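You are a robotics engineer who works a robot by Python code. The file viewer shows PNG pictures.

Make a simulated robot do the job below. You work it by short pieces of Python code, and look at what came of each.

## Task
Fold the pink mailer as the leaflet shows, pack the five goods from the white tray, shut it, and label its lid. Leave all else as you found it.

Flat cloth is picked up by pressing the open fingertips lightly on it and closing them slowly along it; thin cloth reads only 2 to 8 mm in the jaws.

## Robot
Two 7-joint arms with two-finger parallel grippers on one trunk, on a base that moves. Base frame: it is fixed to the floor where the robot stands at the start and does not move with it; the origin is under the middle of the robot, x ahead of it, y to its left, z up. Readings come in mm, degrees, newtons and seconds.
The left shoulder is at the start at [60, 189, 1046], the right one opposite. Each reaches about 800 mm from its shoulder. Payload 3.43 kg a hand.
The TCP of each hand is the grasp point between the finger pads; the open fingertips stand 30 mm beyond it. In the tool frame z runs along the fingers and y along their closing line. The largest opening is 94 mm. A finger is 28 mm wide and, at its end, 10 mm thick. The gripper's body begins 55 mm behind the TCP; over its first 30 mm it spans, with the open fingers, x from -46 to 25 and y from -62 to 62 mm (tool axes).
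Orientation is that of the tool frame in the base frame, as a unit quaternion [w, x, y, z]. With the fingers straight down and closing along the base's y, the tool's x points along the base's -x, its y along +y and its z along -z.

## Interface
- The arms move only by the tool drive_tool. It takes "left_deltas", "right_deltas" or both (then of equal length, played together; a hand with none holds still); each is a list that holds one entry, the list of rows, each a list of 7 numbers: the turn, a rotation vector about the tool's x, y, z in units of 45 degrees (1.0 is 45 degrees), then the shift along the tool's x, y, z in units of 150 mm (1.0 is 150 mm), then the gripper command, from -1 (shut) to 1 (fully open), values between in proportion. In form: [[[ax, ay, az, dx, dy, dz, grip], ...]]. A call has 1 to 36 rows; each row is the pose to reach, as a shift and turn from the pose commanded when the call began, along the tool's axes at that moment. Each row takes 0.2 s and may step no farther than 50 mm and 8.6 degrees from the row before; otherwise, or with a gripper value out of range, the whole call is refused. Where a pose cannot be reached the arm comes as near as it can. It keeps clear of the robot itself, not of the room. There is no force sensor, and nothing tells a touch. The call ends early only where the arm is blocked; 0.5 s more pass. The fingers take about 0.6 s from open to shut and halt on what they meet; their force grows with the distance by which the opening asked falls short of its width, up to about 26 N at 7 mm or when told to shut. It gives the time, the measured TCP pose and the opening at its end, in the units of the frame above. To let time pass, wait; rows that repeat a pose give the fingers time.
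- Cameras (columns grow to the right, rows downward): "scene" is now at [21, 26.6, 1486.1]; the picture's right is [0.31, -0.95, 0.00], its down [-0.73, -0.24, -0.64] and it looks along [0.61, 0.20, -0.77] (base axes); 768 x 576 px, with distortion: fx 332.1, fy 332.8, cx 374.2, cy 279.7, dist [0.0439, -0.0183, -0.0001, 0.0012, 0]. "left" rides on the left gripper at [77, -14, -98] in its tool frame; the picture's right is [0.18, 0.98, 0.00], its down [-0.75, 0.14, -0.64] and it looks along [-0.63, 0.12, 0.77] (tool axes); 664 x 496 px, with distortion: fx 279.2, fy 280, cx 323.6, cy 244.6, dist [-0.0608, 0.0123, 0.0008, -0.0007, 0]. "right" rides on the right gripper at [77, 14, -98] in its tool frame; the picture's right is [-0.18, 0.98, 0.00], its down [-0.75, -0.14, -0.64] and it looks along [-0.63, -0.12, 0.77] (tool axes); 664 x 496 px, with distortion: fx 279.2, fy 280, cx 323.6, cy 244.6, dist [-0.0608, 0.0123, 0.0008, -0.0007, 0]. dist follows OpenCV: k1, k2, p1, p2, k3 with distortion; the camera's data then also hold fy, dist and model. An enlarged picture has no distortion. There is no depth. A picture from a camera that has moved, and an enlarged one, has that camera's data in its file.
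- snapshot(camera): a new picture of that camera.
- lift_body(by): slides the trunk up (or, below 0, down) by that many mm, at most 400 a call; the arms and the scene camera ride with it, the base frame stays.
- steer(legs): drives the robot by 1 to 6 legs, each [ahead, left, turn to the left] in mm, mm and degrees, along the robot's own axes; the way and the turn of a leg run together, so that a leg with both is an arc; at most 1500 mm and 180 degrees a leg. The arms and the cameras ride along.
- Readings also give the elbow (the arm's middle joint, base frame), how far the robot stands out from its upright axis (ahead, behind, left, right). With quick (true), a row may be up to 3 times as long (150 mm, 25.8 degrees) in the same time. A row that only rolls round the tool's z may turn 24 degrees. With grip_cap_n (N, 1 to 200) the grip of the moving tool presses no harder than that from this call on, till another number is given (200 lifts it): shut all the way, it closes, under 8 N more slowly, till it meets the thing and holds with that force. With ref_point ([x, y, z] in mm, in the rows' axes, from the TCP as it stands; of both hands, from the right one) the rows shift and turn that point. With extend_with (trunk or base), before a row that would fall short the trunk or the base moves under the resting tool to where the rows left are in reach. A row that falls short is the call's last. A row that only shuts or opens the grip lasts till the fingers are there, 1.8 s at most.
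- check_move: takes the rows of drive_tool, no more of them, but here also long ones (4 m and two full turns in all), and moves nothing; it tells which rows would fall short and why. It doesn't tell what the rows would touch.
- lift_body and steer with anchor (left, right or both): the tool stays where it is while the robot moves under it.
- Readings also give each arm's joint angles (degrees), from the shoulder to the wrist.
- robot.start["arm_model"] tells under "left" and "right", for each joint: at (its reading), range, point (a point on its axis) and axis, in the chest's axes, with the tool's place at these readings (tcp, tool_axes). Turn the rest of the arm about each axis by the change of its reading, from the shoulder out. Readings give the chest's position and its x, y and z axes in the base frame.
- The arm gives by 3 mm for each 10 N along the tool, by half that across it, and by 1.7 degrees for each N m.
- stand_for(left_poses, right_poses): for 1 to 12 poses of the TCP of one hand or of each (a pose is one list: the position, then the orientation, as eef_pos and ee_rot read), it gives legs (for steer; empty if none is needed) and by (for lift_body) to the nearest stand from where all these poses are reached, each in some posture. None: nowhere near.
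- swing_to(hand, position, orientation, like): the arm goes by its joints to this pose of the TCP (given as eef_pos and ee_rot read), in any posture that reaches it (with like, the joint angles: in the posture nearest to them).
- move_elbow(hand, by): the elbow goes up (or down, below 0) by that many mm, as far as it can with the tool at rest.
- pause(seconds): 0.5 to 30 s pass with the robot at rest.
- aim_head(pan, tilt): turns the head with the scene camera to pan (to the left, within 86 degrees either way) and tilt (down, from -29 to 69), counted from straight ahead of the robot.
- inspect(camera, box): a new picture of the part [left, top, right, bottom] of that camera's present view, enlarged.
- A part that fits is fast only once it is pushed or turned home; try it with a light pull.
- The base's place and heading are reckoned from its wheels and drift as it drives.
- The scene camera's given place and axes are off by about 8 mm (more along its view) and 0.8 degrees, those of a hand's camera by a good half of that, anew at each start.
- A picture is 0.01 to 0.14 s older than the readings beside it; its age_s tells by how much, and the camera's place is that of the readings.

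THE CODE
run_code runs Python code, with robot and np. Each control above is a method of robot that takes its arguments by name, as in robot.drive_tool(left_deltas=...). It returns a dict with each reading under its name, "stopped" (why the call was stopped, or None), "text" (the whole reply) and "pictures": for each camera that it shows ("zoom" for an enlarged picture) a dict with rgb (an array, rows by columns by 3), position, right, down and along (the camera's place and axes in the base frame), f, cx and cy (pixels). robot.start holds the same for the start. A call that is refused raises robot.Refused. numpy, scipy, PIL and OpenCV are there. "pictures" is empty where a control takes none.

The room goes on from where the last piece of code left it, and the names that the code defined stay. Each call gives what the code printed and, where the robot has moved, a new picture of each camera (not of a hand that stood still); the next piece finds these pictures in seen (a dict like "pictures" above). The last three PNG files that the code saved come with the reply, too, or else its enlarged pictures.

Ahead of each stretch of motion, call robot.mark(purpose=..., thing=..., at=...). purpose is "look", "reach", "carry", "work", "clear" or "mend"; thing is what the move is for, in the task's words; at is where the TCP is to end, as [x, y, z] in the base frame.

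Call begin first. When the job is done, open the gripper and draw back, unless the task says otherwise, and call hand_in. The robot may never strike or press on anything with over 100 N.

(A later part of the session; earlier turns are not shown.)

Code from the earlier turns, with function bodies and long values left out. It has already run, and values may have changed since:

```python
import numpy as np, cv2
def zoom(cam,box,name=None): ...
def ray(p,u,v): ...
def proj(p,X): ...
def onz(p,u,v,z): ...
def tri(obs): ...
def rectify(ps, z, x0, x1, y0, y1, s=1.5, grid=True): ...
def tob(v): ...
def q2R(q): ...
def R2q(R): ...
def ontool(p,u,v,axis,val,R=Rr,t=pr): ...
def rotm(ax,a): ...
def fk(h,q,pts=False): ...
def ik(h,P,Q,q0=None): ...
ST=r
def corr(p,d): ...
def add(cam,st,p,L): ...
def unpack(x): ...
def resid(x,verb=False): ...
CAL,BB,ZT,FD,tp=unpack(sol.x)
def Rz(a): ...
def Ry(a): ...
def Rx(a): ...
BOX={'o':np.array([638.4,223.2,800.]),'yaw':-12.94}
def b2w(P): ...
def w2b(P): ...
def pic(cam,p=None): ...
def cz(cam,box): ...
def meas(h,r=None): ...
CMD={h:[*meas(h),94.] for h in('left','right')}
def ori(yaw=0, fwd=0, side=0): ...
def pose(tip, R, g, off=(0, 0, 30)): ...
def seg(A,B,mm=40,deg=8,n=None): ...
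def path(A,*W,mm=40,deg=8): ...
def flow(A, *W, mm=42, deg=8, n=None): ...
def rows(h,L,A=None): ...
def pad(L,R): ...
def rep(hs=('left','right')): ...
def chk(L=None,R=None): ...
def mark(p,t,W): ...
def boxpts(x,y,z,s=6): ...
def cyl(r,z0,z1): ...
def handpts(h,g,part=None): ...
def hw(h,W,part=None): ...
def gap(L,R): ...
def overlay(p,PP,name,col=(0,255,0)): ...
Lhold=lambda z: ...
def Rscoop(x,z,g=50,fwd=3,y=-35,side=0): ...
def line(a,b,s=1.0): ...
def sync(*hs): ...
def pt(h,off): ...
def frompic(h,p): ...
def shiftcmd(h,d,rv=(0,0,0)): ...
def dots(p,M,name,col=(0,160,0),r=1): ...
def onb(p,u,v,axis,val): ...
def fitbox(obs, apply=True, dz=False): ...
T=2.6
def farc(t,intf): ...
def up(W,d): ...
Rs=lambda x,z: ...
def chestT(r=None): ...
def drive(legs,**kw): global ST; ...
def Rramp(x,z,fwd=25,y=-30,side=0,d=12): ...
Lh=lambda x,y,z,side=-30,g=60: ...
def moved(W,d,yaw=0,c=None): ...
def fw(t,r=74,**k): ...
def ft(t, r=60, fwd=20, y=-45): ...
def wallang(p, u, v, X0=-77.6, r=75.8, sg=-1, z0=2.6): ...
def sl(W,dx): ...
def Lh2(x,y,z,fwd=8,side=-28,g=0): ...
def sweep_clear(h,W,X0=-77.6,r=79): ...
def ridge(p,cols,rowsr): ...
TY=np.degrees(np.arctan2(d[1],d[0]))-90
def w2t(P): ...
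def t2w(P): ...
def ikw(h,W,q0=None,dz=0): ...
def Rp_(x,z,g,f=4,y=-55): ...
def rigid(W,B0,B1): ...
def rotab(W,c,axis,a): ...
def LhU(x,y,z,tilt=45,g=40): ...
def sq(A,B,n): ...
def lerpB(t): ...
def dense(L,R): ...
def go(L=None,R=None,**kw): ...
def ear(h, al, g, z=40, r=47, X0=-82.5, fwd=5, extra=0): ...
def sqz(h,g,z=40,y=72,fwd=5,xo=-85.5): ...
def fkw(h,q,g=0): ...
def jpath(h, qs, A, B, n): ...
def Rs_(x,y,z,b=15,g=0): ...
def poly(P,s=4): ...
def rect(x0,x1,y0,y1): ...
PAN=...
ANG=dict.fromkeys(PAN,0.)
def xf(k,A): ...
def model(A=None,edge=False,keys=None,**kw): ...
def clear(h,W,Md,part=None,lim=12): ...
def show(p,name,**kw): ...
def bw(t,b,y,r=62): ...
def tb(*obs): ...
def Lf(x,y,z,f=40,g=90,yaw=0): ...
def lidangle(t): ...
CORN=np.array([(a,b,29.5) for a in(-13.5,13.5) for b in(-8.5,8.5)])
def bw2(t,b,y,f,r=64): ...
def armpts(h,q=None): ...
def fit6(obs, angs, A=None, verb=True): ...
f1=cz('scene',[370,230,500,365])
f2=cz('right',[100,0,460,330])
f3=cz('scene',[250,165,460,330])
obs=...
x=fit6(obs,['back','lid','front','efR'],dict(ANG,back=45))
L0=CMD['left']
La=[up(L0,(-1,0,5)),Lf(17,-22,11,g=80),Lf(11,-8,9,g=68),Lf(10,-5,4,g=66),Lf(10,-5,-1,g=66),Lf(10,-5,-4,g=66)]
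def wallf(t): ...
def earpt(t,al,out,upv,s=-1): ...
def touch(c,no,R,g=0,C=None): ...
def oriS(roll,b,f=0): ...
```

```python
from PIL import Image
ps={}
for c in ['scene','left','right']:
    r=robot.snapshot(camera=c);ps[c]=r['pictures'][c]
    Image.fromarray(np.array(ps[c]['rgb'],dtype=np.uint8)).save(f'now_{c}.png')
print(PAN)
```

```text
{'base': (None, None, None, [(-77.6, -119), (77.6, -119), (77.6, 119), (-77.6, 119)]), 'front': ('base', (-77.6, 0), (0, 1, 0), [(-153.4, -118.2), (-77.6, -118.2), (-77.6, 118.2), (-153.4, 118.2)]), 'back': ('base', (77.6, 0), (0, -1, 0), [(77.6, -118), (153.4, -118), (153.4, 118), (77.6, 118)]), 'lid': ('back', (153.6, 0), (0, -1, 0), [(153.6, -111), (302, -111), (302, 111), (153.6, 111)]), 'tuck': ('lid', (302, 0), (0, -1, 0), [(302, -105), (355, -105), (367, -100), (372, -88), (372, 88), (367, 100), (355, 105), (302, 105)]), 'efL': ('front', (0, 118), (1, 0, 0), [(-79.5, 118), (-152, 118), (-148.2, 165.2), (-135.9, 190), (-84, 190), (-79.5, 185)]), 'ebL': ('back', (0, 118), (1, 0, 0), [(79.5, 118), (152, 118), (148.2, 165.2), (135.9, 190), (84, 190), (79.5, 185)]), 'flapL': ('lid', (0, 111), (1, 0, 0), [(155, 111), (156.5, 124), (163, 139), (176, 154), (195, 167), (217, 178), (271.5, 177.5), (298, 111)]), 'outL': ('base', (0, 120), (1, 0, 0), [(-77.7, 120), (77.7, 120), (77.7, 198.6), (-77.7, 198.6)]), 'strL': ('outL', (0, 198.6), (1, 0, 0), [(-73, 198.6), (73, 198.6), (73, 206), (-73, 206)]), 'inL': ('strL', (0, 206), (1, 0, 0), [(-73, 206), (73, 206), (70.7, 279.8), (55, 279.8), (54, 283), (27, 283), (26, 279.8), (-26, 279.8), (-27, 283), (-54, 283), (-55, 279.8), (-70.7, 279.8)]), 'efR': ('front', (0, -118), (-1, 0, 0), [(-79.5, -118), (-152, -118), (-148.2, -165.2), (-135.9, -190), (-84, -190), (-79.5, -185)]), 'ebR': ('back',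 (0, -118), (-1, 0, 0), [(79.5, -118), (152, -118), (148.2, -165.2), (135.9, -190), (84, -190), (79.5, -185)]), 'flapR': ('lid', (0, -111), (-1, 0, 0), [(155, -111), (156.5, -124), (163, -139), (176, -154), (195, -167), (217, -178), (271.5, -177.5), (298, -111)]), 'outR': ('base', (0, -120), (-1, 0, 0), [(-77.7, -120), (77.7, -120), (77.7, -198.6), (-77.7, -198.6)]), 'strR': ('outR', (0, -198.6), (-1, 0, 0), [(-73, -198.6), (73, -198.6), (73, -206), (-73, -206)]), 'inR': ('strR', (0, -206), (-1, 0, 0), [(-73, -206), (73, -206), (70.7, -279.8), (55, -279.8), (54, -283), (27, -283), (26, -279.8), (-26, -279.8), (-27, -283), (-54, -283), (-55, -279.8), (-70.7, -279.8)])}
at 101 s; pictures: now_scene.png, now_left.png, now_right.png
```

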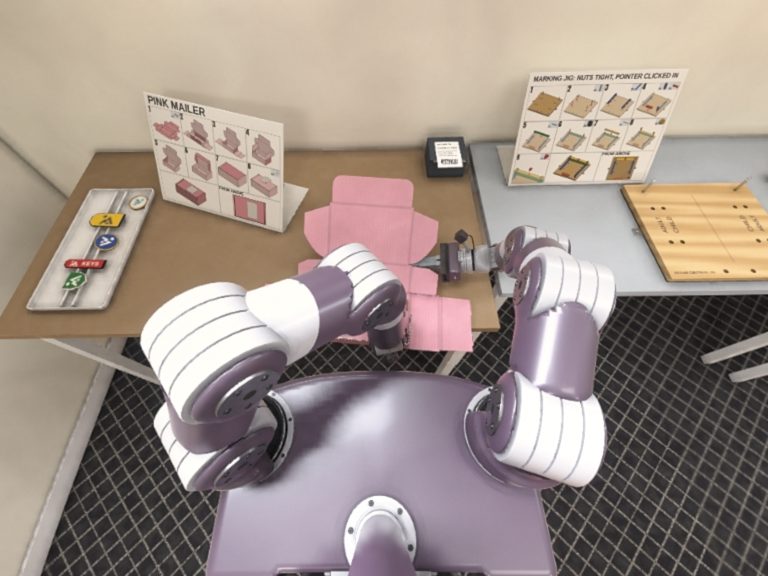

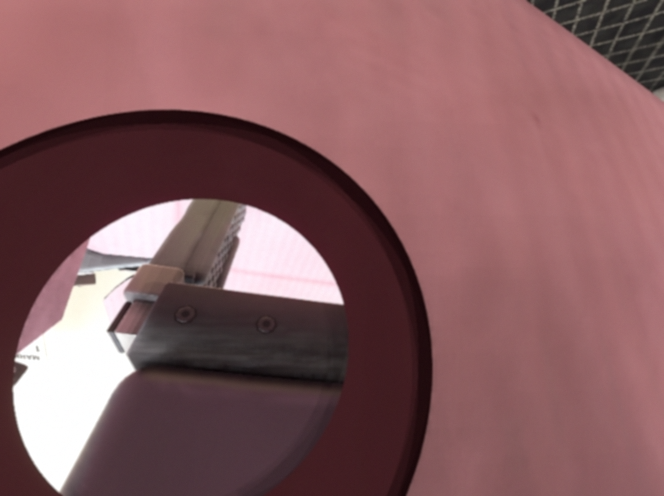

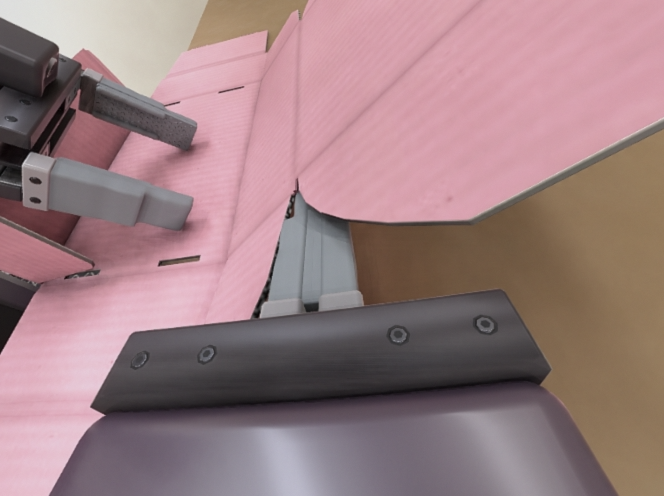

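```python
def wallco(Pb,t):
    u,n=wallf(t);q=Pb-np.array([77.6,0,1.3]);return q@u,q@n
def earang(h,W,t):
    s=-1 if h=='right' else 1
    Pb=w2b(hw(h,W,'f'));uu,nn=wallco(Pb,t);o=s*Pb[:,1]-118;r=np.hypot(o,nn)
    ok=(uu>2)&(uu<72)&(r<70)&((nn>0)|(o>0))
    if not ok.any():return None
    a=np.degrees(np.arctan2(nn,o)+np.arcsin(np.minimum(1,1.3/r)));a[~ok]=-999;i=np.argmax(a)
    return round(a[i]),round(r[i]),round(uu[i])
def strad(t,upv,ty,g,roll,b,gapn=0):
    # right hand from the side; far finger's inner face gapn behind the wall's outer face
    R=oriS(roll,b);u,n=wallf(t)
    C=np.array([[x,g/2,z] for x in(-14,14) for z in(30,10)])
    c0=np.array([0,g/2,30.]);dn=((C-c0)@R.T@n).max()
    c=np.array([77.6,ty,1.3])+u*upv+n*(-1.3-gapn-dn)
    return pose(c,R,g,c0)
def info(h,W,t,**kw):
    ea=earang(h,W,t);Pb=w2b(hw(h,W));k='ebR' if h=='right' else 'ebL'
    Md=model(back=t,lid=0,**{k:ea[0] if ea else 0},**kw)
    return dict(tip=w2b(W[0]+W[1]@[0,0,30]).round(0).tolist(),ear=ea,zmin=round(Pb[:,2].min()),body=clear(h,W,Md,'b',15),f=clear(h,W,Md,'f',8))
for x,y,g in[(10,-5,66),(0,-18,78),(3,-15,76)]:
    W=Lf(x,y,2.6,g=g)
    print((x,y,g),clear('left',W,model(back=90,ebR=125),'b',25),clear('left',W,model(back=90,ebR=125),'f',25),clear('left',W,model(back=90,ebR=140),'f',25))
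K=[]
for t,al,roll,b in[(38,12,10,18),(44,40,18,20),(42,65,22,22)]:
    c,no=earpt(t,al,45,44);W=touch(c,no,oriS(roll,b));K.append((W,t))
K+=[(strad(38,66,-124,44,25,22,6),38),(strad(38,64,-106,44,25,22,4),38),(strad(55,60,-104,40,20,17),55),(strad(72,58,-102,36,12,11),72),(strad(88,57,-98,34,2,6),88),(strad(90,57,-76,26,0,4),90),(strad(90,57,-76,7,0,4),90)]
for W,t in K: print(t,info('right',W,t))
print([ (j['range']) for j in robot.start['arm_model']['right']['joints']] if 'joints' in robot.start['arm_model']['right'] else robot.start['arm_model']['right'])
```

```text
(10, -5, 66) {'front': 14} {'base': 2} {'base': 2, 'ebR': 15}
(0, -18, 78) {'front': 14} {'base': 2, 'ebR': 10} {'base': 2, 'ebR': 10}
(3, -15, 76) {'front': 16} {'base': 1, 'ebR': 14} {'base': 1, 'ebR': 7}
38 {'tip': [113.0, -166.0, 20.0], 'ear': (14, 45, 43), 'zmin': -5, 'body': {'inR': 9}, 'f': {'ebR': 2}}
44 {'tip': [94.0, -157.0, 37.0], 'ear': (42, 45, 44), 'zmin': 8, 'body': {}, 'f': {'ebR': 3}}
42 {'tip': [86.0, -143.0, 46.0], 'ear': (67, 46, 44), 'zmin': 17, 'body': {}, 'f': {'ebR': 3}}
38 {'tip': [120.0, -124.0, 38.0], 'ear': (91, 29, 58), 'zmin': 7, 'body': {}, 'f': {'ebR': 1, 'flapR': 7}}
38 {'tip': [117.0, -106.0, 38.0], 'ear': (122, 35, 56), 'zmin': 8, 'body': {'flapR': 7}, 'f': {'lid': 7, 'ebR': 2, 'flapR': 1}}
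55 {'tip': [98.0, -104.0, 54.0], 'ear': (119, 40, 63), 'zmin': 19, 'body': {'flapR': 14}, 'f': {'back': 2, 'lid': 2, 'ebR': 2, 'flapR': 1}}
72 {'tip': [81.0, -102.0, 59.0], 'ear': (121, 39, 68), 'zmin': 21, 'body': {}, 'f': {'back': 1, 'lid': 3, 'ebR': 2, 'flapR': 3}}
88 {'tip': [64.0, -98.0, 59.0], 'ear': (125, 39, 71), 'zmin': 20, 'body': {}, 'f': {'back': 1, 'lid': 4, 'ebR': 1, 'flapR': 5}}
90 {'tip': [66.0, -76.0, 58.0], 'ear': (152, 50, 71), 'zmin': 18, 'body': {'flapR': 9}, 'f': {'back': 1, 'lid': 3, 'ebR': 2, 'flapR': 4}}
90 {'tip': [75.0, -76.0, 58.0], 'ear': (174, 43, 71), 'zmin': 18, 'body': {'flapR': 9}, 'f': {'back': 1, 'lid': 3, 'ebR': 1, 'flapR': 4}}
{'at': [-25.33, 5.86, 18.05, 115.27, -0.01, 40.83, 25.34], 'range': [[-129.0, 129.0], [-18.0, 155.0], [-26.0, 95.0], [2.0, 147.0], [-164.0, 164.0], [-115.0, 55.0], [-172.0, 172.0]], 'point': [[59.2, -189.4, -99.7], [59.1, -189.4, 0.3], [73.6, -182.6, 158.3], [160.3, -141.6, 289.5], [235.2, -106.1, 246.7], [344.0, -54.6, 107.7], [344.1, -54.5, 37.7]], 'axis': [[0.0008, 0.0006, -1.0], [-0.4279, 0.9038, 0.0002], [-0.4279, 0.9038, 0.0002], [-0.4279, 0.9038, 0.0002], [0.5916, 0.2802, -0.756], [-0.428, 0.9038, 0.0001], [0.0009, 0.0005, -1.0]], 'slides': [False, False, False, False, False, False, False], 'tcp': [344.2, -54.5, -97.3], 'tool_axes': [[-1.0, 0.0, -0.0009], [0.0, 1.0, 0.0005], [0.0009, 0.0005, -1.0]]}
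at 101 s; pictures: none, as the robot has not moved
```

```python
L0=CMD['left']
La=[up(L0,(-2,0,4)),Lf(15,-22,10,g=80),Lf(9,-12,8,g=70),Lf(8,-10,4,g=68),Lf(8,-10,-1,g=68),Lf(8,-10,-4,g=68)]
K=[]
for t,al,roll,b,upv,g in[(38,12,4,19,56,0),(45,42,12,21,52,0),(42,68,20,22,50,22)]:
    c,no=earpt(t,al,43,upv);R=oriS(roll,b)
    C=np.array([[x,-y,30] for x in(-14,14) for y in(g/2,g/2+10)]) if g else CORN
    K.append((touch(c,no,R,g,C),t))
K+=[(strad(38,62,-125,46,25,22,7),38)]
Ra=flow(CMD['right'],*[k[0] for k in K],mm=22,deg=6)
for W in Ra: print(info('right',W,40))
print(gap([La[-1]],Ra))
chk(None,Ra);chk(La,None)
print(ikw('right',strad(90,55,-76,7,0,4),ST['right_joint angles']),ikw('right',strad(90,55,-76,7,0,4),ST['right_joint angles'],dz=-80))
```

```text
{'tip': [141.0, -141.0, 31.0], 'ear': (11, 49, 71), 'zmin': 10, 'body': {}, 'f': {'ebR': 2}}
{'tip': [133.0, -158.0, 29.0], 'ear': (12, 66, 65), 'zmin': 9, 'body': {}, 'f': {'ebR': 3}}
{'tip': [121.0, -165.0, 29.0], 'ear': (15, 43, 54), 'zmin': 9, 'body': {}, 'f': {'ebR': 2}}
{'tip': [103.0, -158.0, 41.0], 'ear': (42, 47, 49), 'zmin': 20, 'body': {}, 'f': {'ebR': 2}}
{'tip': [100.0, -149.0, 44.0], 'ear': (57, 46, 47), 'zmin': 19, 'body': {}, 'f': {'ebR': 3}}
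{'tip': [105.0, -139.0, 44.0], 'ear': (71, 44, 49), 'zmin': 17, 'body': {}, 'f': {'ebR': 2}}
{'tip': [116.0, -125.0, 35.0], 'ear': (89, 37, 49), 'zmin': 4, 'body': {}, 'f': {'ebR': 1}}
[135. 140. 138. 126. 115. 106.  95.]
7 rows: every row is in reach
6 rows: every row is in reach
(array([  14.59,   68.29,   52.25,   47.35,  -99.34,  -87.87, -167.97]), np.float64(0.0012703273558514376)) (array([  14.58,   49.62,   55.66,   62.22,  -99.35,  -87.93, -167.58]), np.float64(0.0021829108100354113))
at 101 s; pictures: scene
```

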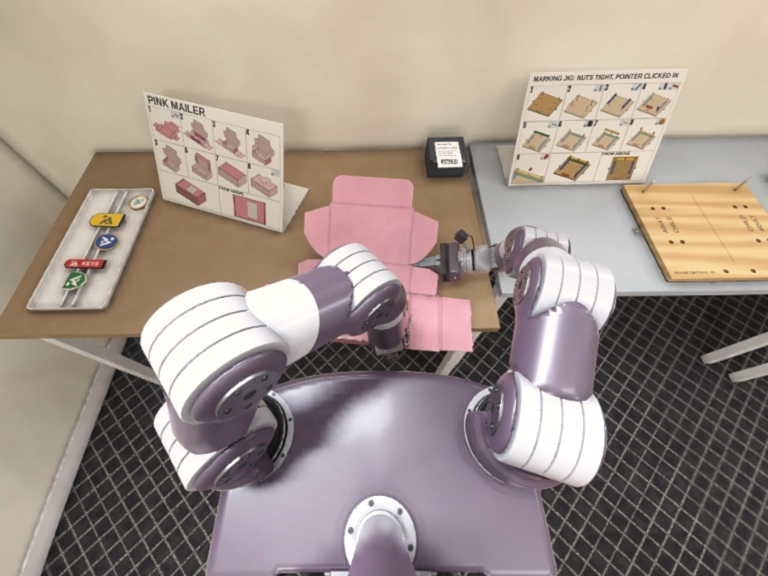

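```python
K[-1]=(strad(38,64,-125,45,22,23,6),38)
Ra=flow(CMD['right'],*[k[0] for k in K],mm=20,deg=6)
print(info('right',Ra[-1],38))
mark('reach','pink mailer: hold its base',La[-1]);go(La,None);rep()
mark('work','pink mailer: fold in the right back ear',Ra[-1]);go(None,Ra);rep()
```

```text
{'tip': [118.0, -125.0, 35.0], 'ear': (90, 36, 48), 'zmin': 8, 'body': {}, 'f': {'ebR': 2, 'flapR': 7}}
left tip [ 17.6 -11.4  12.8] err [-1.5 -1.3  7.5] rot err [-0.2 -0.9 -0.1] w 70.4 q [-41.  18.  88.  75.  35. -41.   1.]
right tip [ 143.6 -113.5   33.6] err [-2.1  0.2 -1.3] rot err [0.1 0.  0.1] w 0.0 q [  17.   76.   40.   38. -108.  -81. -153.]
left tip [ 17.7 -11.3  12.8] err [-1.3 -1.2  7.5] rot err [-0.1 -0.8 -0.2] w 70.0 q [-41.  17.  88.  75.  35. -41.   0.]
right tip [ 115.1 -123.2   35.9] err [-2.7  1.9  0.7] rot err [-0.   0.2  0.4] w 44.8 q [  17.   72.   38.   44. -118.  -80. -131.]
at 104 s; pictures: scene, right, left
```

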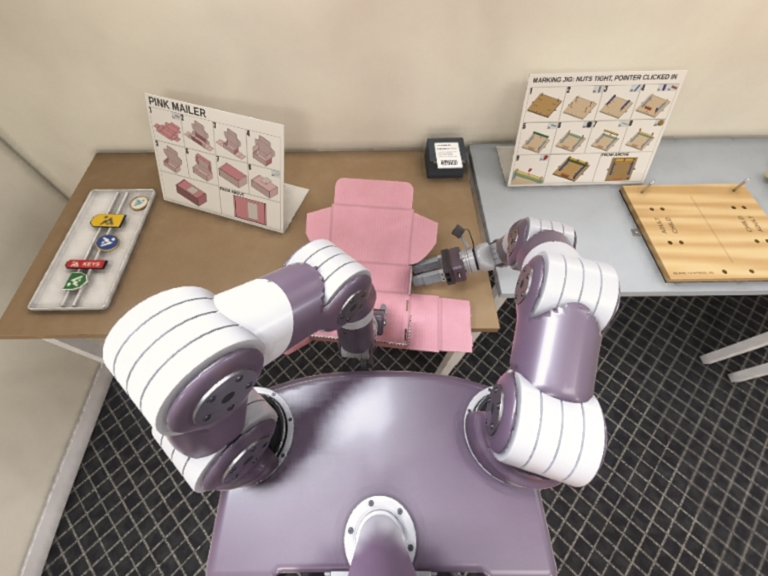

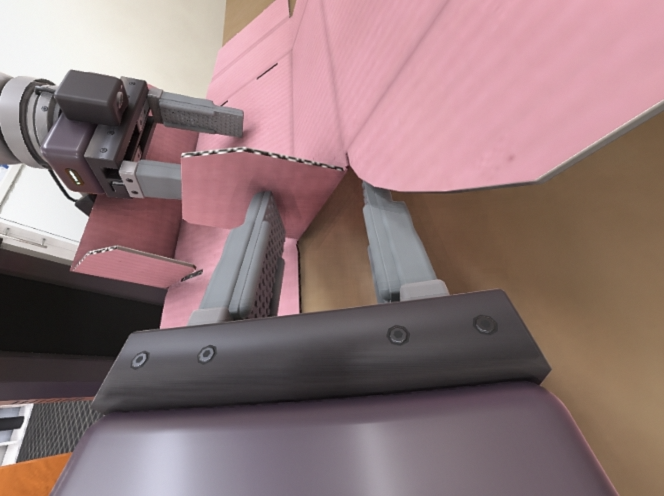

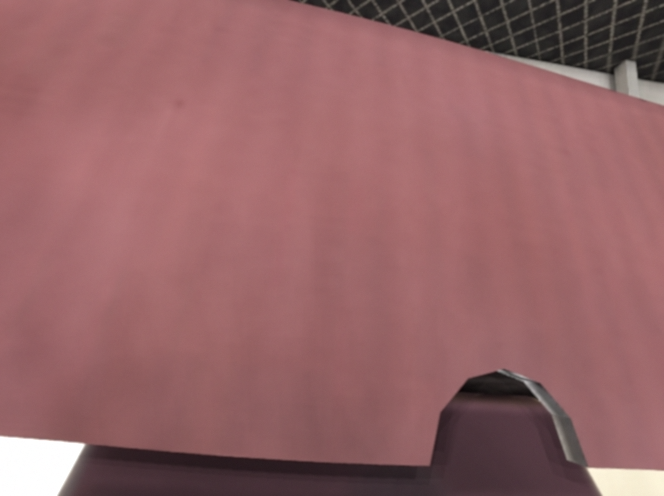

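```python
pr=pic('right')
obs=[(pr,347,168,'back',(153.4,-118,0)),(pr,182,155,'ebR',(135.9,-190,0)),(pr,246,148,'ebR',(148.2,-165.2,0)),(pr,543,179,'flapR',(217,-178,0)),(pr,297,239,'base',(77.6,-119,1.3)),(pr,258,78,'base',(25,114.4,2.6)),(pr,277,63,'base',(56,114.4,2.6))]
x=fit6(obs,['back','ebR','lid'],dict(ANG,back=40,ebR=90))
show(pr,'o.png',back=x[6],ebR=x[7],lid=x[8])
z=cz('right',(280,110,460,250));Image.fromarray(z['rgb']).save('z.png')
```

```text
dx dy yaw pitch roll dz [-0.3  2.9 -0.5 -1.1 -0.1 -1.6] {'back': 33.7, 'ebR': 90.5, 'lid': -2.5} res [2.  0.2 0.8 1.2 0.1 0.8 0.5]
at 104 s; pictures: o.png, z.png
```

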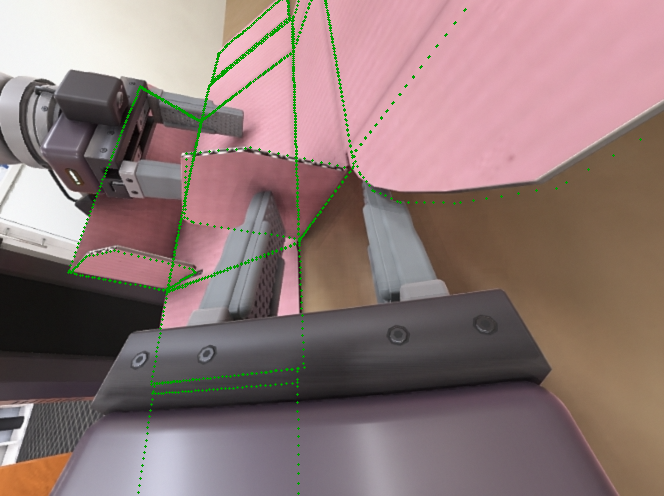

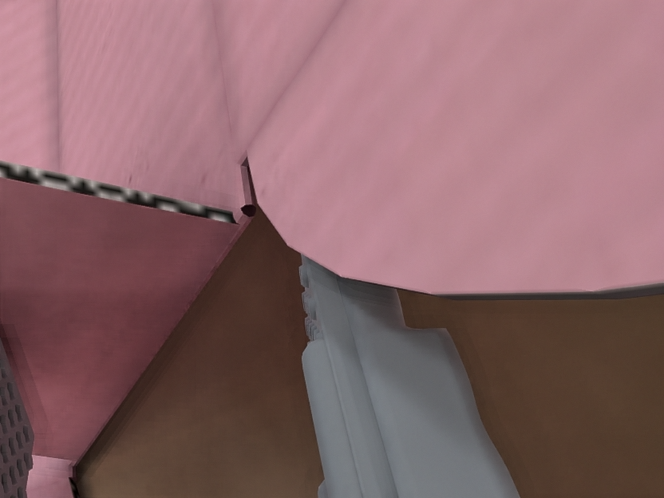

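```python
S=[(strad(34,67,-123,52,22,23,6),34),(strad(34,64,-107,50,22,22,4),34),(strad(52,58,-104,42,18,17),52),(strad(70,56,-101,36,10,11),70),(strad(86,55,-95,32,2,6,1),86)]
for W,t in S: print(t,info('right',W,t))
Ra=path(CMD['right'],S[0][0],(S[1][0],10))+flow(S[1][0],*[s[0] for s in S[2:]],mm=14,deg=5)
print(len(Ra),gap([CMD['left']],Ra));chk(None,Ra)
print(armpts('right',ikw('right',Ra[-1],ST['right_joint angles'])[0]).round(0))
```

```text
34 {'tip': [120.0, -123.0, 33.0], 'ear': (93, 31, 49), 'zmin': 6, 'body': {}, 'f': {'ebR': 2, 'flapR': 6}}
34 {'tip': [117.0, -107.0, 33.0], 'ear': (119, 36, 47), 'zmin': 4, 'body': {'flapR': 7}, 'f': {'back': 7, 'lid': 7, 'ebR': 2, 'flapR': 1}}
52 {'tip': [100.0, -104.0, 49.0], 'ear': (118, 40, 56), 'zmin': 15, 'body': {}, 'f': {'back': 1, 'lid': 3, 'ebR': 2, 'flapR': 2}}
70 {'tip': [83.0, -101.0, 56.0], 'ear': (122, 39, 63), 'zmin': 18, 'body': {}, 'f': {'back': 2, 'lid': 4, 'ebR': 2, 'flapR': 5}}
86 {'tip': [68.0, -95.0, 57.0], 'ear': (132, 38, 68), 'zmin': 18, 'body': {}, 'f': {'back': 3, 'lid': 6, 'ebR': 3, 'flapR': 7}}
9 [93. 86. 79. 75. 72. 68. 63. 56. 49.]
9 rows: every row is in reach
[[-280. -256.  284.]
 [-280. -256.  384.]
 [-137. -286.  447.]
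 [ -19. -310.  338.]
 [  32. -321.  261.]
 [  69. -329.   81.]
 [  69. -259.   74.]]
at 104 s; pictures: scene
```

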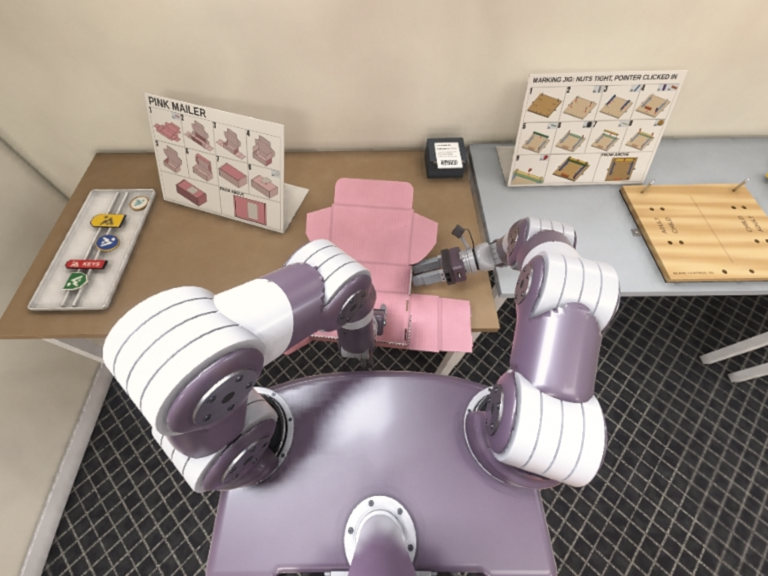

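```python
S[1]=(strad(34,64,-107,49,21,23,3.5),34)
Ra=path(CMD['right'],S[0][0],(S[1][0],10))+flow(S[1][0],*[s[0] for s in S[2:]],mm=14,deg=5)
mark('work','pink mailer: raise the back wall',Ra[-1]);go(None,Ra);rep()
show(pic('right'),'o.png',back=86,ebR=130,lid=0)
```

```text
left tip [ 17.6 -11.4  12.8] err [-1.4 -1.3  7.5] rot err [-0.1 -0.8 -0.2] w 70.0 q [-41.  18.  88.  75.  35. -41.   0.]
right tip [ 65.9 -94.4  55.4] err [-2.4  0.6 -1.4] rot err [ 0.4 -0.3 -0.1] w 31.9 q [  18.   66.   54.   48. -103.  -87. -167.]
at 107 s; pictures: scene, right, o.png
```

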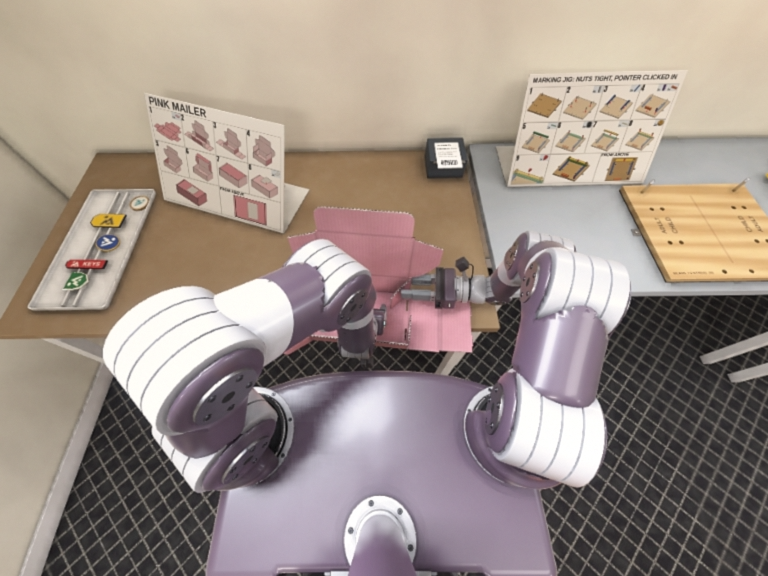

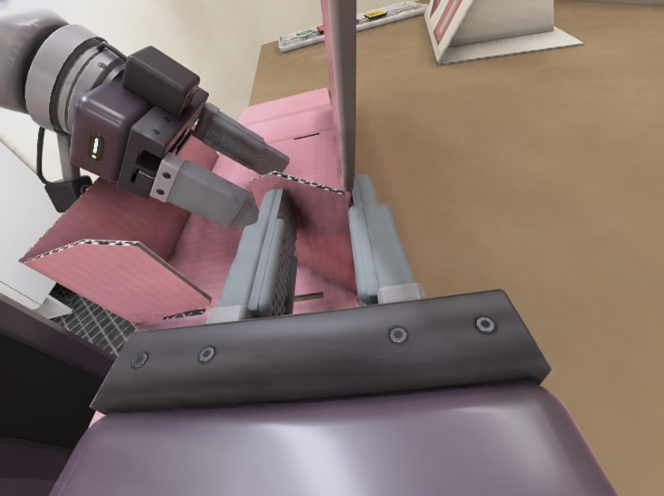

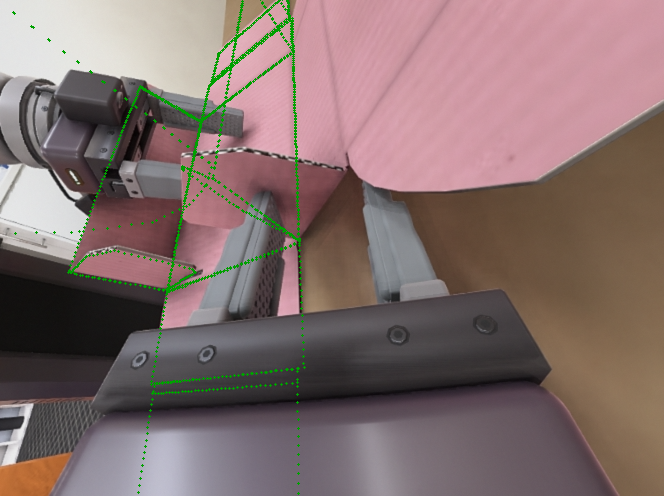

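```python
def snap(c): return corr(robot.snapshot(camera=c)['pictures'][c],CAL[c])
pr=pic('right');psn=pic('scene')
obs=[(pr,295,298.5,'base',(25,-114.4,2.6)),(pr,322,295,'base',(56,-114.4,2.6)),(pr,294,139,'base',(25,114.4,2.6)),(pr,319,134,'base',(56,114.4,2.6)),(pr,347,193,'back',(153.4,-118,0)),(pr,249,106,'inL',(-70.7,279.8,1.3)),(pr,328,88,'inL',(70.7,279.8,1.3)),(pr,21,262,'front',(-153.4,-118.2,0)),(psn,472,351,'inR',(-70.7,-279.8,1.3))]
x=fit6(obs,['back','front'],dict(ANG,back=86))
show(pr,'o.png',back=x[6],ebR=130,lid=0,front=x[7])
show(psn,'o2.png',back=x[6],ebR=130,lid=0,front=x[7])
Image.open('o2.png').crop((260,180,520,380)).resize((1040,800),Image.BICUBIC).save('o2.png')
```

```text
dx dy yaw pitch roll dz [ 3.6  1.6 -0.2  0.7  0.5  0.5] {'back': 90.6, 'front': 76.6} res [8.9 4.2 3.3 3.3 1.2 4.5 0.8 0.  2.7]
at 107 s; pictures: o.png, o2.png
```

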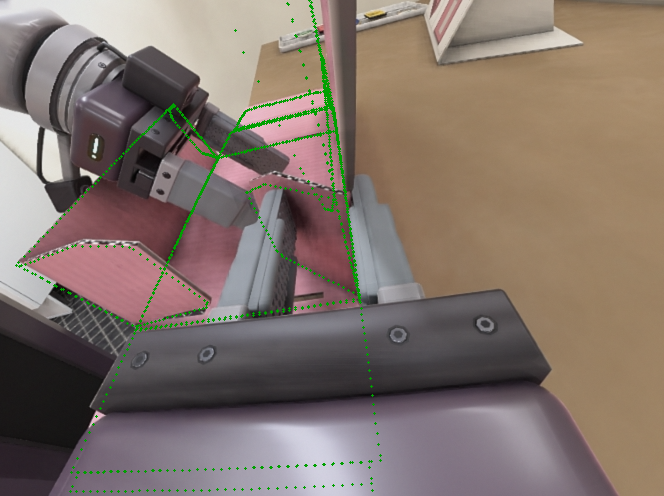

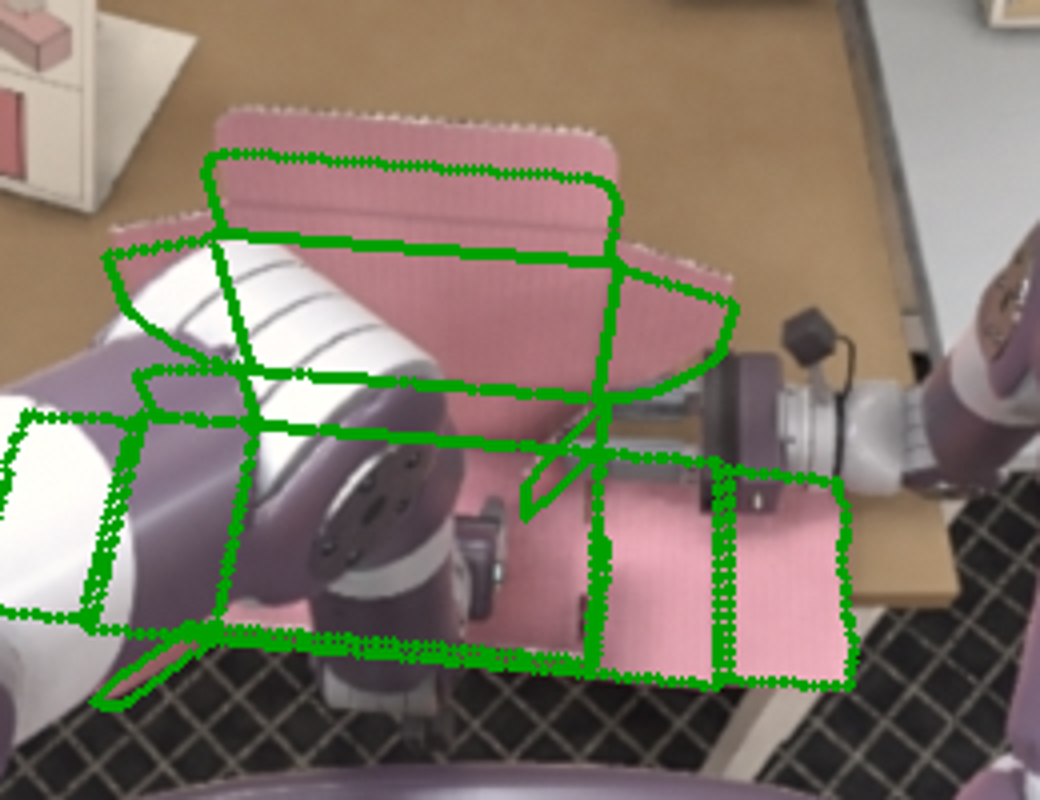

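```python
obs2=obs[1:]+[(psn,316,209,'tuck',(367,100,0)),(psn,410,213,'tuck',(367,-100,0)),(psn,443,249,'flapR',(271.5,-177.5,0)),(psn,288,238,'flapL',(271.5,177.5,0))]
x=fit6(obs2,['back','front','lid'],dict(ANG,back=86))
def hold(ty,g,gc=None,z=55,dx=0):
    W=strad(90,z,ty,g,0,4,2);W=up(W,(dx,0,0));W[2]=g if gc is None else gc;return W
Ra=[strad(87,55,-86,32,1,5,1.5),strad(88,55,-76,32,0,4,1.5),up(strad(88,55,-71,28,0,4,2),(1,0,0)),hold(-71,22,dx=2),hold(-71,16,dx=2),hold(-71,11,dx=2),hold(-71,9.3,0,dx=2)]
for W in Ra: print(info('right',W,89))
print(gap([CMD['left']],Ra));chk(None,Ra)
print(clear('left',CMD['left'],model(back=89,ebR=140),'f',25),clear('left',CMD['left'],model(back=89,ebR=150),'f',25))
```

```text
dx dy yaw pitch roll dz [ 1.8  1.7 -0.4  0.9  0.1  1.1] {'back': 89.8, 'front': 77.2, 'lid': -5.2} res [2.  1.9 1.8 1.  5.6 1.9 2.5 1.8 3.5 5.9 0.7 3.1]
{'tip': [68.0, -86.0, 56.0], 'ear': (143, 43, 69), 'zmin': 17, 'body': {}, 'f': {'back': 5, 'lid': 7, 'ebR': 2}}
{'tip': [67.0, -76.0, 56.0], 'ear': (148, 51, 68), 'zmin': 16, 'body': {'flapR': 9}, 'f': {'back': 4, 'lid': 6, 'ebR': 1, 'flapR': 7}}
{'tip': [70.0, -71.0, 56.0], 'ear': (156, 53, 68), 'zmin': 16, 'body': {'flapR': 4}, 'f': {'back': 6, 'lid': 7, 'ebR': 1}}
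{'tip': [72.0, -71.0, 56.0], 'ear': (161, 51, 69), 'zmin': 16, 'body': {'flapR': 5}, 'f': {'back': 4, 'lid': 6, 'ebR': 1, 'flapR': 7}}
{'tip': [75.0, -71.0, 56.0], 'ear': (168, 47, 41), 'zmin': 16, 'body': {'flapR': 4}, 'f': {'back': 4, 'lid': 6, 'ebR': 2, 'flapR': 7}}
{'tip': [77.0, -71.0, 56.0], 'ear': (174, 46, 41), 'zmin': 16, 'body': {'flapR': 4}, 'f': {'back': 4, 'lid': 6, 'ebR': 2, 'flapR': 7}}
{'tip': [78.0, -71.0, 56.0], 'ear': (210, 2, 44), 'zmin': 16, 'body': {'flapR': 5}, 'f': {'back': 0, 'lid': 4, 'ebR': 1, 'flapR': 6}}
[43. 35. 36. 39. 43. 47. 51.]
7 rows: every row is in reach
{'base': 1, 'ebR': 9} {'base': 1, 'ebR': 12}
at 107 s; pictures: scene
```

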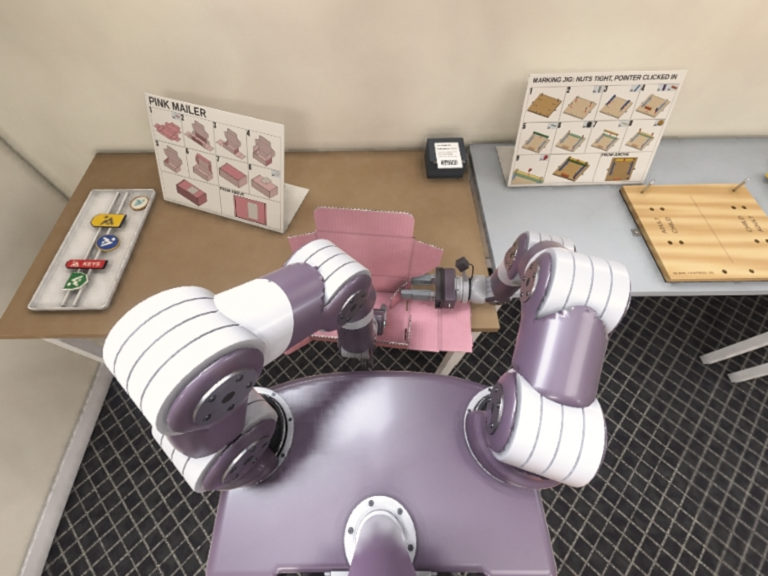

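```python
mark('work','pink mailer: crease the right back ear and hold the back wall',Ra[-1]);go(None,Ra);rep()
```

```text
TEXT ['stopped in row 4 (left hand): the arm was blocked; the commanded pose is now the measured one']
STOPPED stopped in row 4 (left hand): the arm was blocked; the commanded pose is now the measured one offset 0
left tip [17.4 -8.1 11.5] err [-1.6  1.7  6.2] rot err [ 0.1 -0.7  0.5] w 68.1 q [-41.  17.  88.  76.  36. -41.   0.]
right tip [ 68.4 -83.9  56.3] err [-0.1 11.1 -1.4] rot err [ 2.1 -2.  -0.2] w 22.7 q [  16.   68.   54.   47. -101.  -88. -169.]
Traceback (most recent call last):
  File "code100", line 1, in <module>
    mark('work','pink mailer: crease the right back ear and hold the back wall',Ra[-1]);go(None,Ra);rep()
                                                                                        ~~^^^^^^^^^
  File "code63", line 15, in go
    return _go2(L,R,**kw)
  File "code43", line 13, in go
    print('STOPPED',ST['stopped'],'offset',i);rep();raise RuntimeError('stopped or short')
                                                    ^^^^^^^^^^^^^^^^^^^^^^^^^^^^^^^^^^^^^^
RuntimeError: stopped or short
at 108 s; pictures: scene, right
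```

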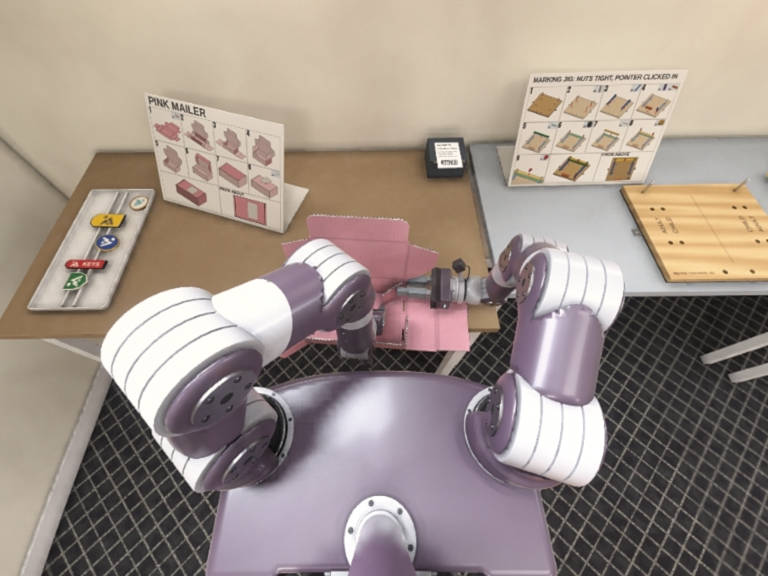

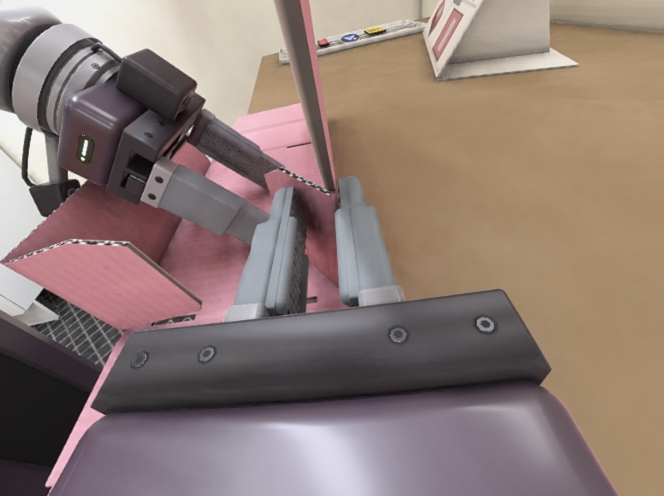

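```python
CMD['right'][2]=22;sync()
pr=pic('right');psn=pic('scene')
z1=cz('right',(230,120,430,320));Image.fromarray(z1['rgb']).save('z.png')
z2=cz('scene',(270,190,490,365));Image.fromarray(z2['rgb']).save('z2.png')
z3=cz('right',(200,60,400,210));Image.fromarray(z3['rgb']).save('z3.png')
print(z1['rgb'].shape,z2['rgb'].shape)
```

```text
(498, 664, 3) (576, 768, 3)
at 108 s; pictures: z.png, z2.png, z3.png
```

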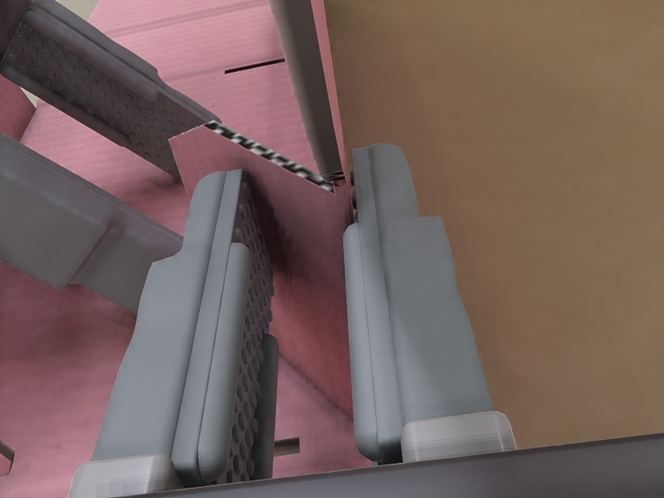

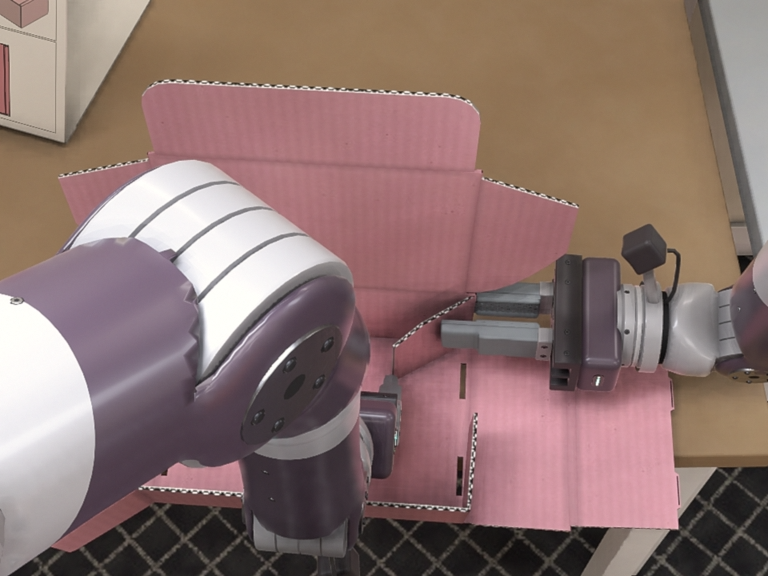

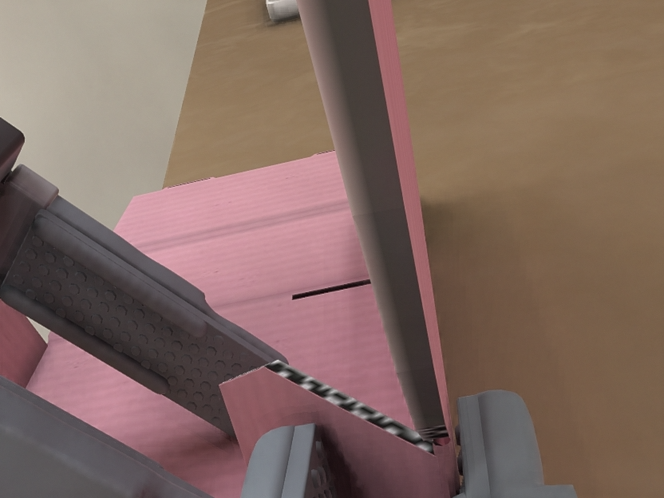

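```python
obs=[(z2,678,528,'inR',(-70.7,-279.8,1.3)),(z2,571,527,'outR',(-77.7,-198.6,1.3)),(z2,463,364,'base',(56,-114.4,2.6)),(z2,462,398,'base',(25,-114.4,2.6)),(z2,460,458,'base',(-25,-114.4,2.6)),(z2,459,495,'base',(-56,-114.4,2.6)),
(z3,293,297,'base',(25,114.4,2.6)),(z3,133,196,'inL',(-70.7,279.8,2.6)),(z1,299,444,'base',(56,-114.4,2.6)),
(z2,578,206,'flapR',(271.5,-177.5,1.3)),(z2,59,176,'flapL',(271.5,177.5,1.3)),(z2,474,295,'back',(153.4,-118,1.3)),(z1,340,185,'back',(153.4,-118,1.3)),(z2,469,510,'front',(-153.4,-118.2,1.3)),(z2,475,413,'efR',(-135.9,-190,1.3)),(z2,393,346,'ebR',(135.9,-190,1.3)),(z1,170,138,'ebR',(135.9,-190,1.3)),(z2,52,548,'efL',(-135.9,190,1.3))]
x=fit6(obs,['back','front','lid','efR','ebR','efL'],dict(ANG,back=90,ebR=140))
print(pt('right',(14,11.3,8)),pt('right',(14,11.3,30)))
```

```text
dx dy yaw pitch roll dz [-4.3  8.6  1.   0.9 -0.1  1.2] {'back': 89.9, 'front': 77.2, 'lid': -1.4, 'efR': 87.8, 'ebR': 146.0, 'efL': -40.5} res [0.4 2.3 1.2 0.8 2.1 1.5 1.1 1.  1.6 0.4 0.4 1.6 1.1 0.5 0.4 0.9 1.3 1.3]
[  79.59 -104.89   71.73] [ 79.67 -82.94  70.23]
at 108 s; pictures: none, as the robot has not moved
```

```python
BOX['o']=b2w(np.array([-3.6,8.6,0]));BOX['yaw']+=1.0
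ANG.update(back=90,front=77,lid=-1,efR=88,ebR=146,efL=-40.5)
rep()
ty=pt('right',(0,0,30))[1]
def hold(xc,g,ty=ty,z=56.3,b=4): return pose([xc,ty,z],oriS(0,b),g)
Ra=[hold(74.5,15),hold(77,9),hold(78.3,0)]
mark('work','pink mailer: crease the right back ear and hold the back wall',Ra[-1]);go(None,Ra);rep()
z1=cz('right',(230,120,430,320));Image.fromarray(z1['rgb']).save('z.png')
```

```text
left tip [ 20.7 -17.   11.5] err [0. 0. 0.] rot err [0. 0. 0.] w 68.1 q [-41.  17.  88.  76.  36. -41.   0.]
right tip [ 70.3 -93.7  56.3] err [0. 0. 0.] rot err [0. 0. 0.] w 22.7 q [  16.   68.   54.   47. -101.  -88. -169.]
left tip [ 23.7 -17.9  12.2] err [ 3.  -0.7  0.8] rot err [-0.1  0.1 -0.2] w 68.2 q [-41.  17.  88.  75.  36. -41.   0.]
right tip [ 75.3 -91.8  55.9] err [-2.8  1.9 -0.5] rot err [0.2 0.5 0.3] w 5.3 q [  16.   70.   51.   45. -102.  -89. -166.]
at 109 s; pictures: scene, right, z.png
```

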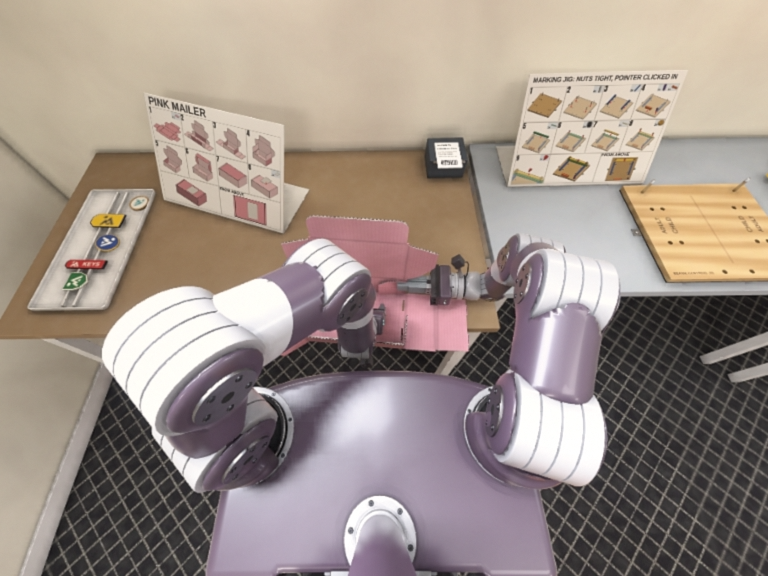

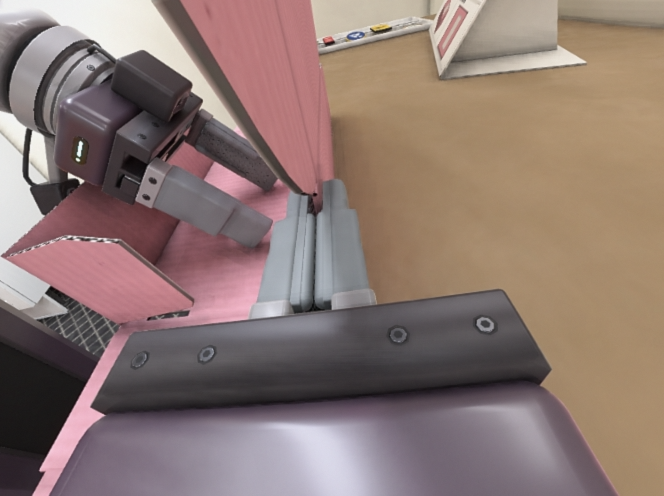

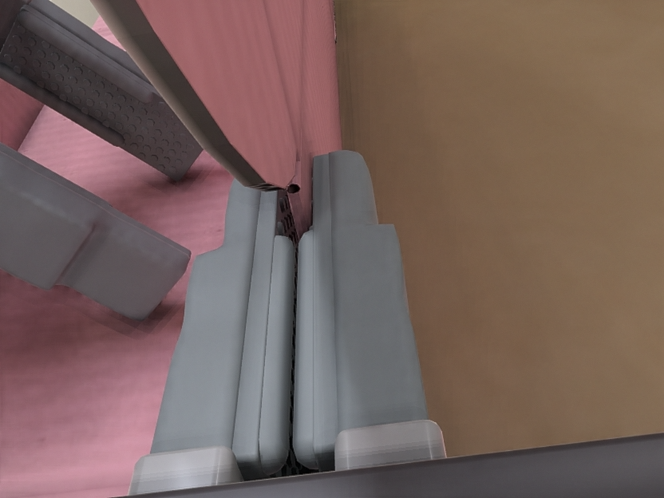

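```python
def wf(which,t):
    a=np.radians(t);s=1 if which=='b' else -1
    return np.array([s*77.6,0,1.3]),np.array([s*np.cos(a),0,np.sin(a)]),np.array([-s*np.sin(a),0,np.cos(a)])
def earp(which,t,al,out,upv,s=1):
    c,u,n=wf(which,t);a=np.radians(al);d=np.array([0,s*np.cos(a),0])+n*np.sin(a);no=np.array([0,s*np.sin(a),0])-n*np.cos(a)
    return c+[0,s*118,0]+u*upv+d*out+1.3*no,no
def earang2(h,W,which,t,s=1):
    c,u,n=wf(which,t);Pb=w2b(hw(h,W,'f'));uu=(Pb-c)@u;nn=(Pb-c)@n;o=s*Pb[:,1]-118;r=np.hypot(o,nn)
    ok=(uu>2)&(uu<np.interp(r,[0,47,72],[74,70.6,58]))&(r<72)&((nn>0)|(o>0))
    if not ok.any():return None
    a=np.degrees(np.arctan2(nn,o)+np.arcsin(np.minimum(1,1.3/r)));a[~ok]=-999;i=np.argmax(a)
    return round(a[i]),round(r[i]),round(uu[i])
def oSL(roll,b,yaw=0): return Rz(yaw)@Ry(roll)@ori(90,0,-(90-b))
def tipC(g,sg): return np.array([[x,sg*y,30] for x in(-14,14) for y in(g/2,g/2+10)])
def stradL(which,t,upv,ty,g,roll,b,gapn):
    # left hand from the left; outside finger's inner face gapn off the wall's outer face
    R=oSL(roll,b);c,u,n=wf(which,t);sg=-1 if which=='b' else 1
    C=np.array([[x,sg*g/2,z] for x in(-14,14) for z in(30,10)]);c0=np.array([0,sg*g/2,30.]);dn=((C-c0)@R.T@n).max()
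    return pose(c+[0,ty,0]+u*upv+n*(-1.3-gapn-dn),R,g,c0)
def infoL(W,which,t):
    ea=earang2('left',W,which,t);Pb=w2b(hw('left',W));k='ebL' if which=='b' else 'efL'
    Md=model(**{k:ea[0] if ea else ANG[k],('back' if which=='b' else 'front'):t})
    return dict(tip=w2b(W[0]+W[1]@[0,0,30]).round(0).tolist(),g=round(W[2]),ear=ea,zmin=round(Pb[:,2].min()),body=clear('left',W,Md,'b',15),f=clear('left',W,Md,'f',8))
ANG['ebR']=176
FE=[]
for al,b,yw,g,out in[(-58,55,25,0,50),(-20,50,15,0,47),(15,45,5,0,47),(50,40,0,0,45),(80,36,0,22,42)]:
    c,no=earp('f',78,al,out,34);R=oSL(-5,b,yw);FE.append(touch(c,no,R,g,tipC(g,-1) if g else CORN))
FE+=[stradL('f',78,36,122,40,-8,35,5),stradL('f',78,36,104,38,-8,35,4),stradL('f',82,36,102,24,-6,35,0.5),stradL('f',88,36,102,9,-2,35,0)]
q=np.array(ST['left_joint angles'])
for W in FE:
    q,e=ikw('left',W,q);print(infoL(W,'f',78),q.round(0),round(e,1))
```

```text
{'tip': [-130.0, 129.0, 32.0], 'g': 0, 'ear': (-42, 62, 62), 'zmin': 23, 'body': {}, 'f': {'efL': 1}} [ 44.   1.  94.  90.  80.  34. -17.] 0.0
{'tip': [-108.0, 149.0, 38.0], 'g': 0, 'ear': (-7, 46, 70), 'zmin': 29, 'body': {}, 'f': {'efL': 1}} [44. 14. 82. 83. 61. 41. -7.] 0.0
{'tip': [-82.0, 172.0, 26.0], 'g': 0, 'ear': (17, 47, 34), 'zmin': 15, 'body': {}, 'f': {'efL': 2}} [42. 31. 71. 71. 47. 50.  1.] 0.0
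{'tip': [-59.0, 156.0, 30.0], 'g': 0, 'ear': (52, 46, 34), 'zmin': 19, 'body': {}, 'f': {'efL': 2}} [37. 44. 53. 77. 48. 54. -1.] 0.0
{'tip': [-64.0, 135.0, 30.0], 'g': 22, 'ear': (80, 42, 34), 'zmin': 17, 'body': {}, 'f': {'efL': 2}} [36. 52. 41. 87. 53. 54. -6.] 0.0
{'tip': [-73.0, 122.0, 38.0], 'g': 40, 'ear': (99, 33, 45), 'zmin': 22, 'body': {}, 'f': {'front': 7, 'efL': 2}} [ 37.  50.  44.  90.  56.  54. -13.] 0.0
{'tip': [-73.0, 104.0, 38.0], 'g': 38, 'ear': (127, 39, 45), 'zmin': 22, 'body': {}, 'f': {'front': 5, 'efL': 3}} [ 34.  49.  46.  91.  60.  53. -15.] 0.0
{'tip': [-73.0, 102.0, 38.0], 'g': 24, 'ear': (212, 1, 47), 'zmin': 24, 'body': {}, 'f': {'front': 0, 'efL': 0}} [ 33.  49.  45.  91.  59.  53. -12.] 0.0
{'tip': [-76.0, 102.0, 37.0], 'g': 9, 'ear': (210, 2, 29), 'zmin': 25, 'body': {}, 'f': {'front': 0, 'efL': 1}} [32. 50. 43. 91. 57. 53. -7.] 0.0
at 109 s; pictures: none, as the robot has not moved
```

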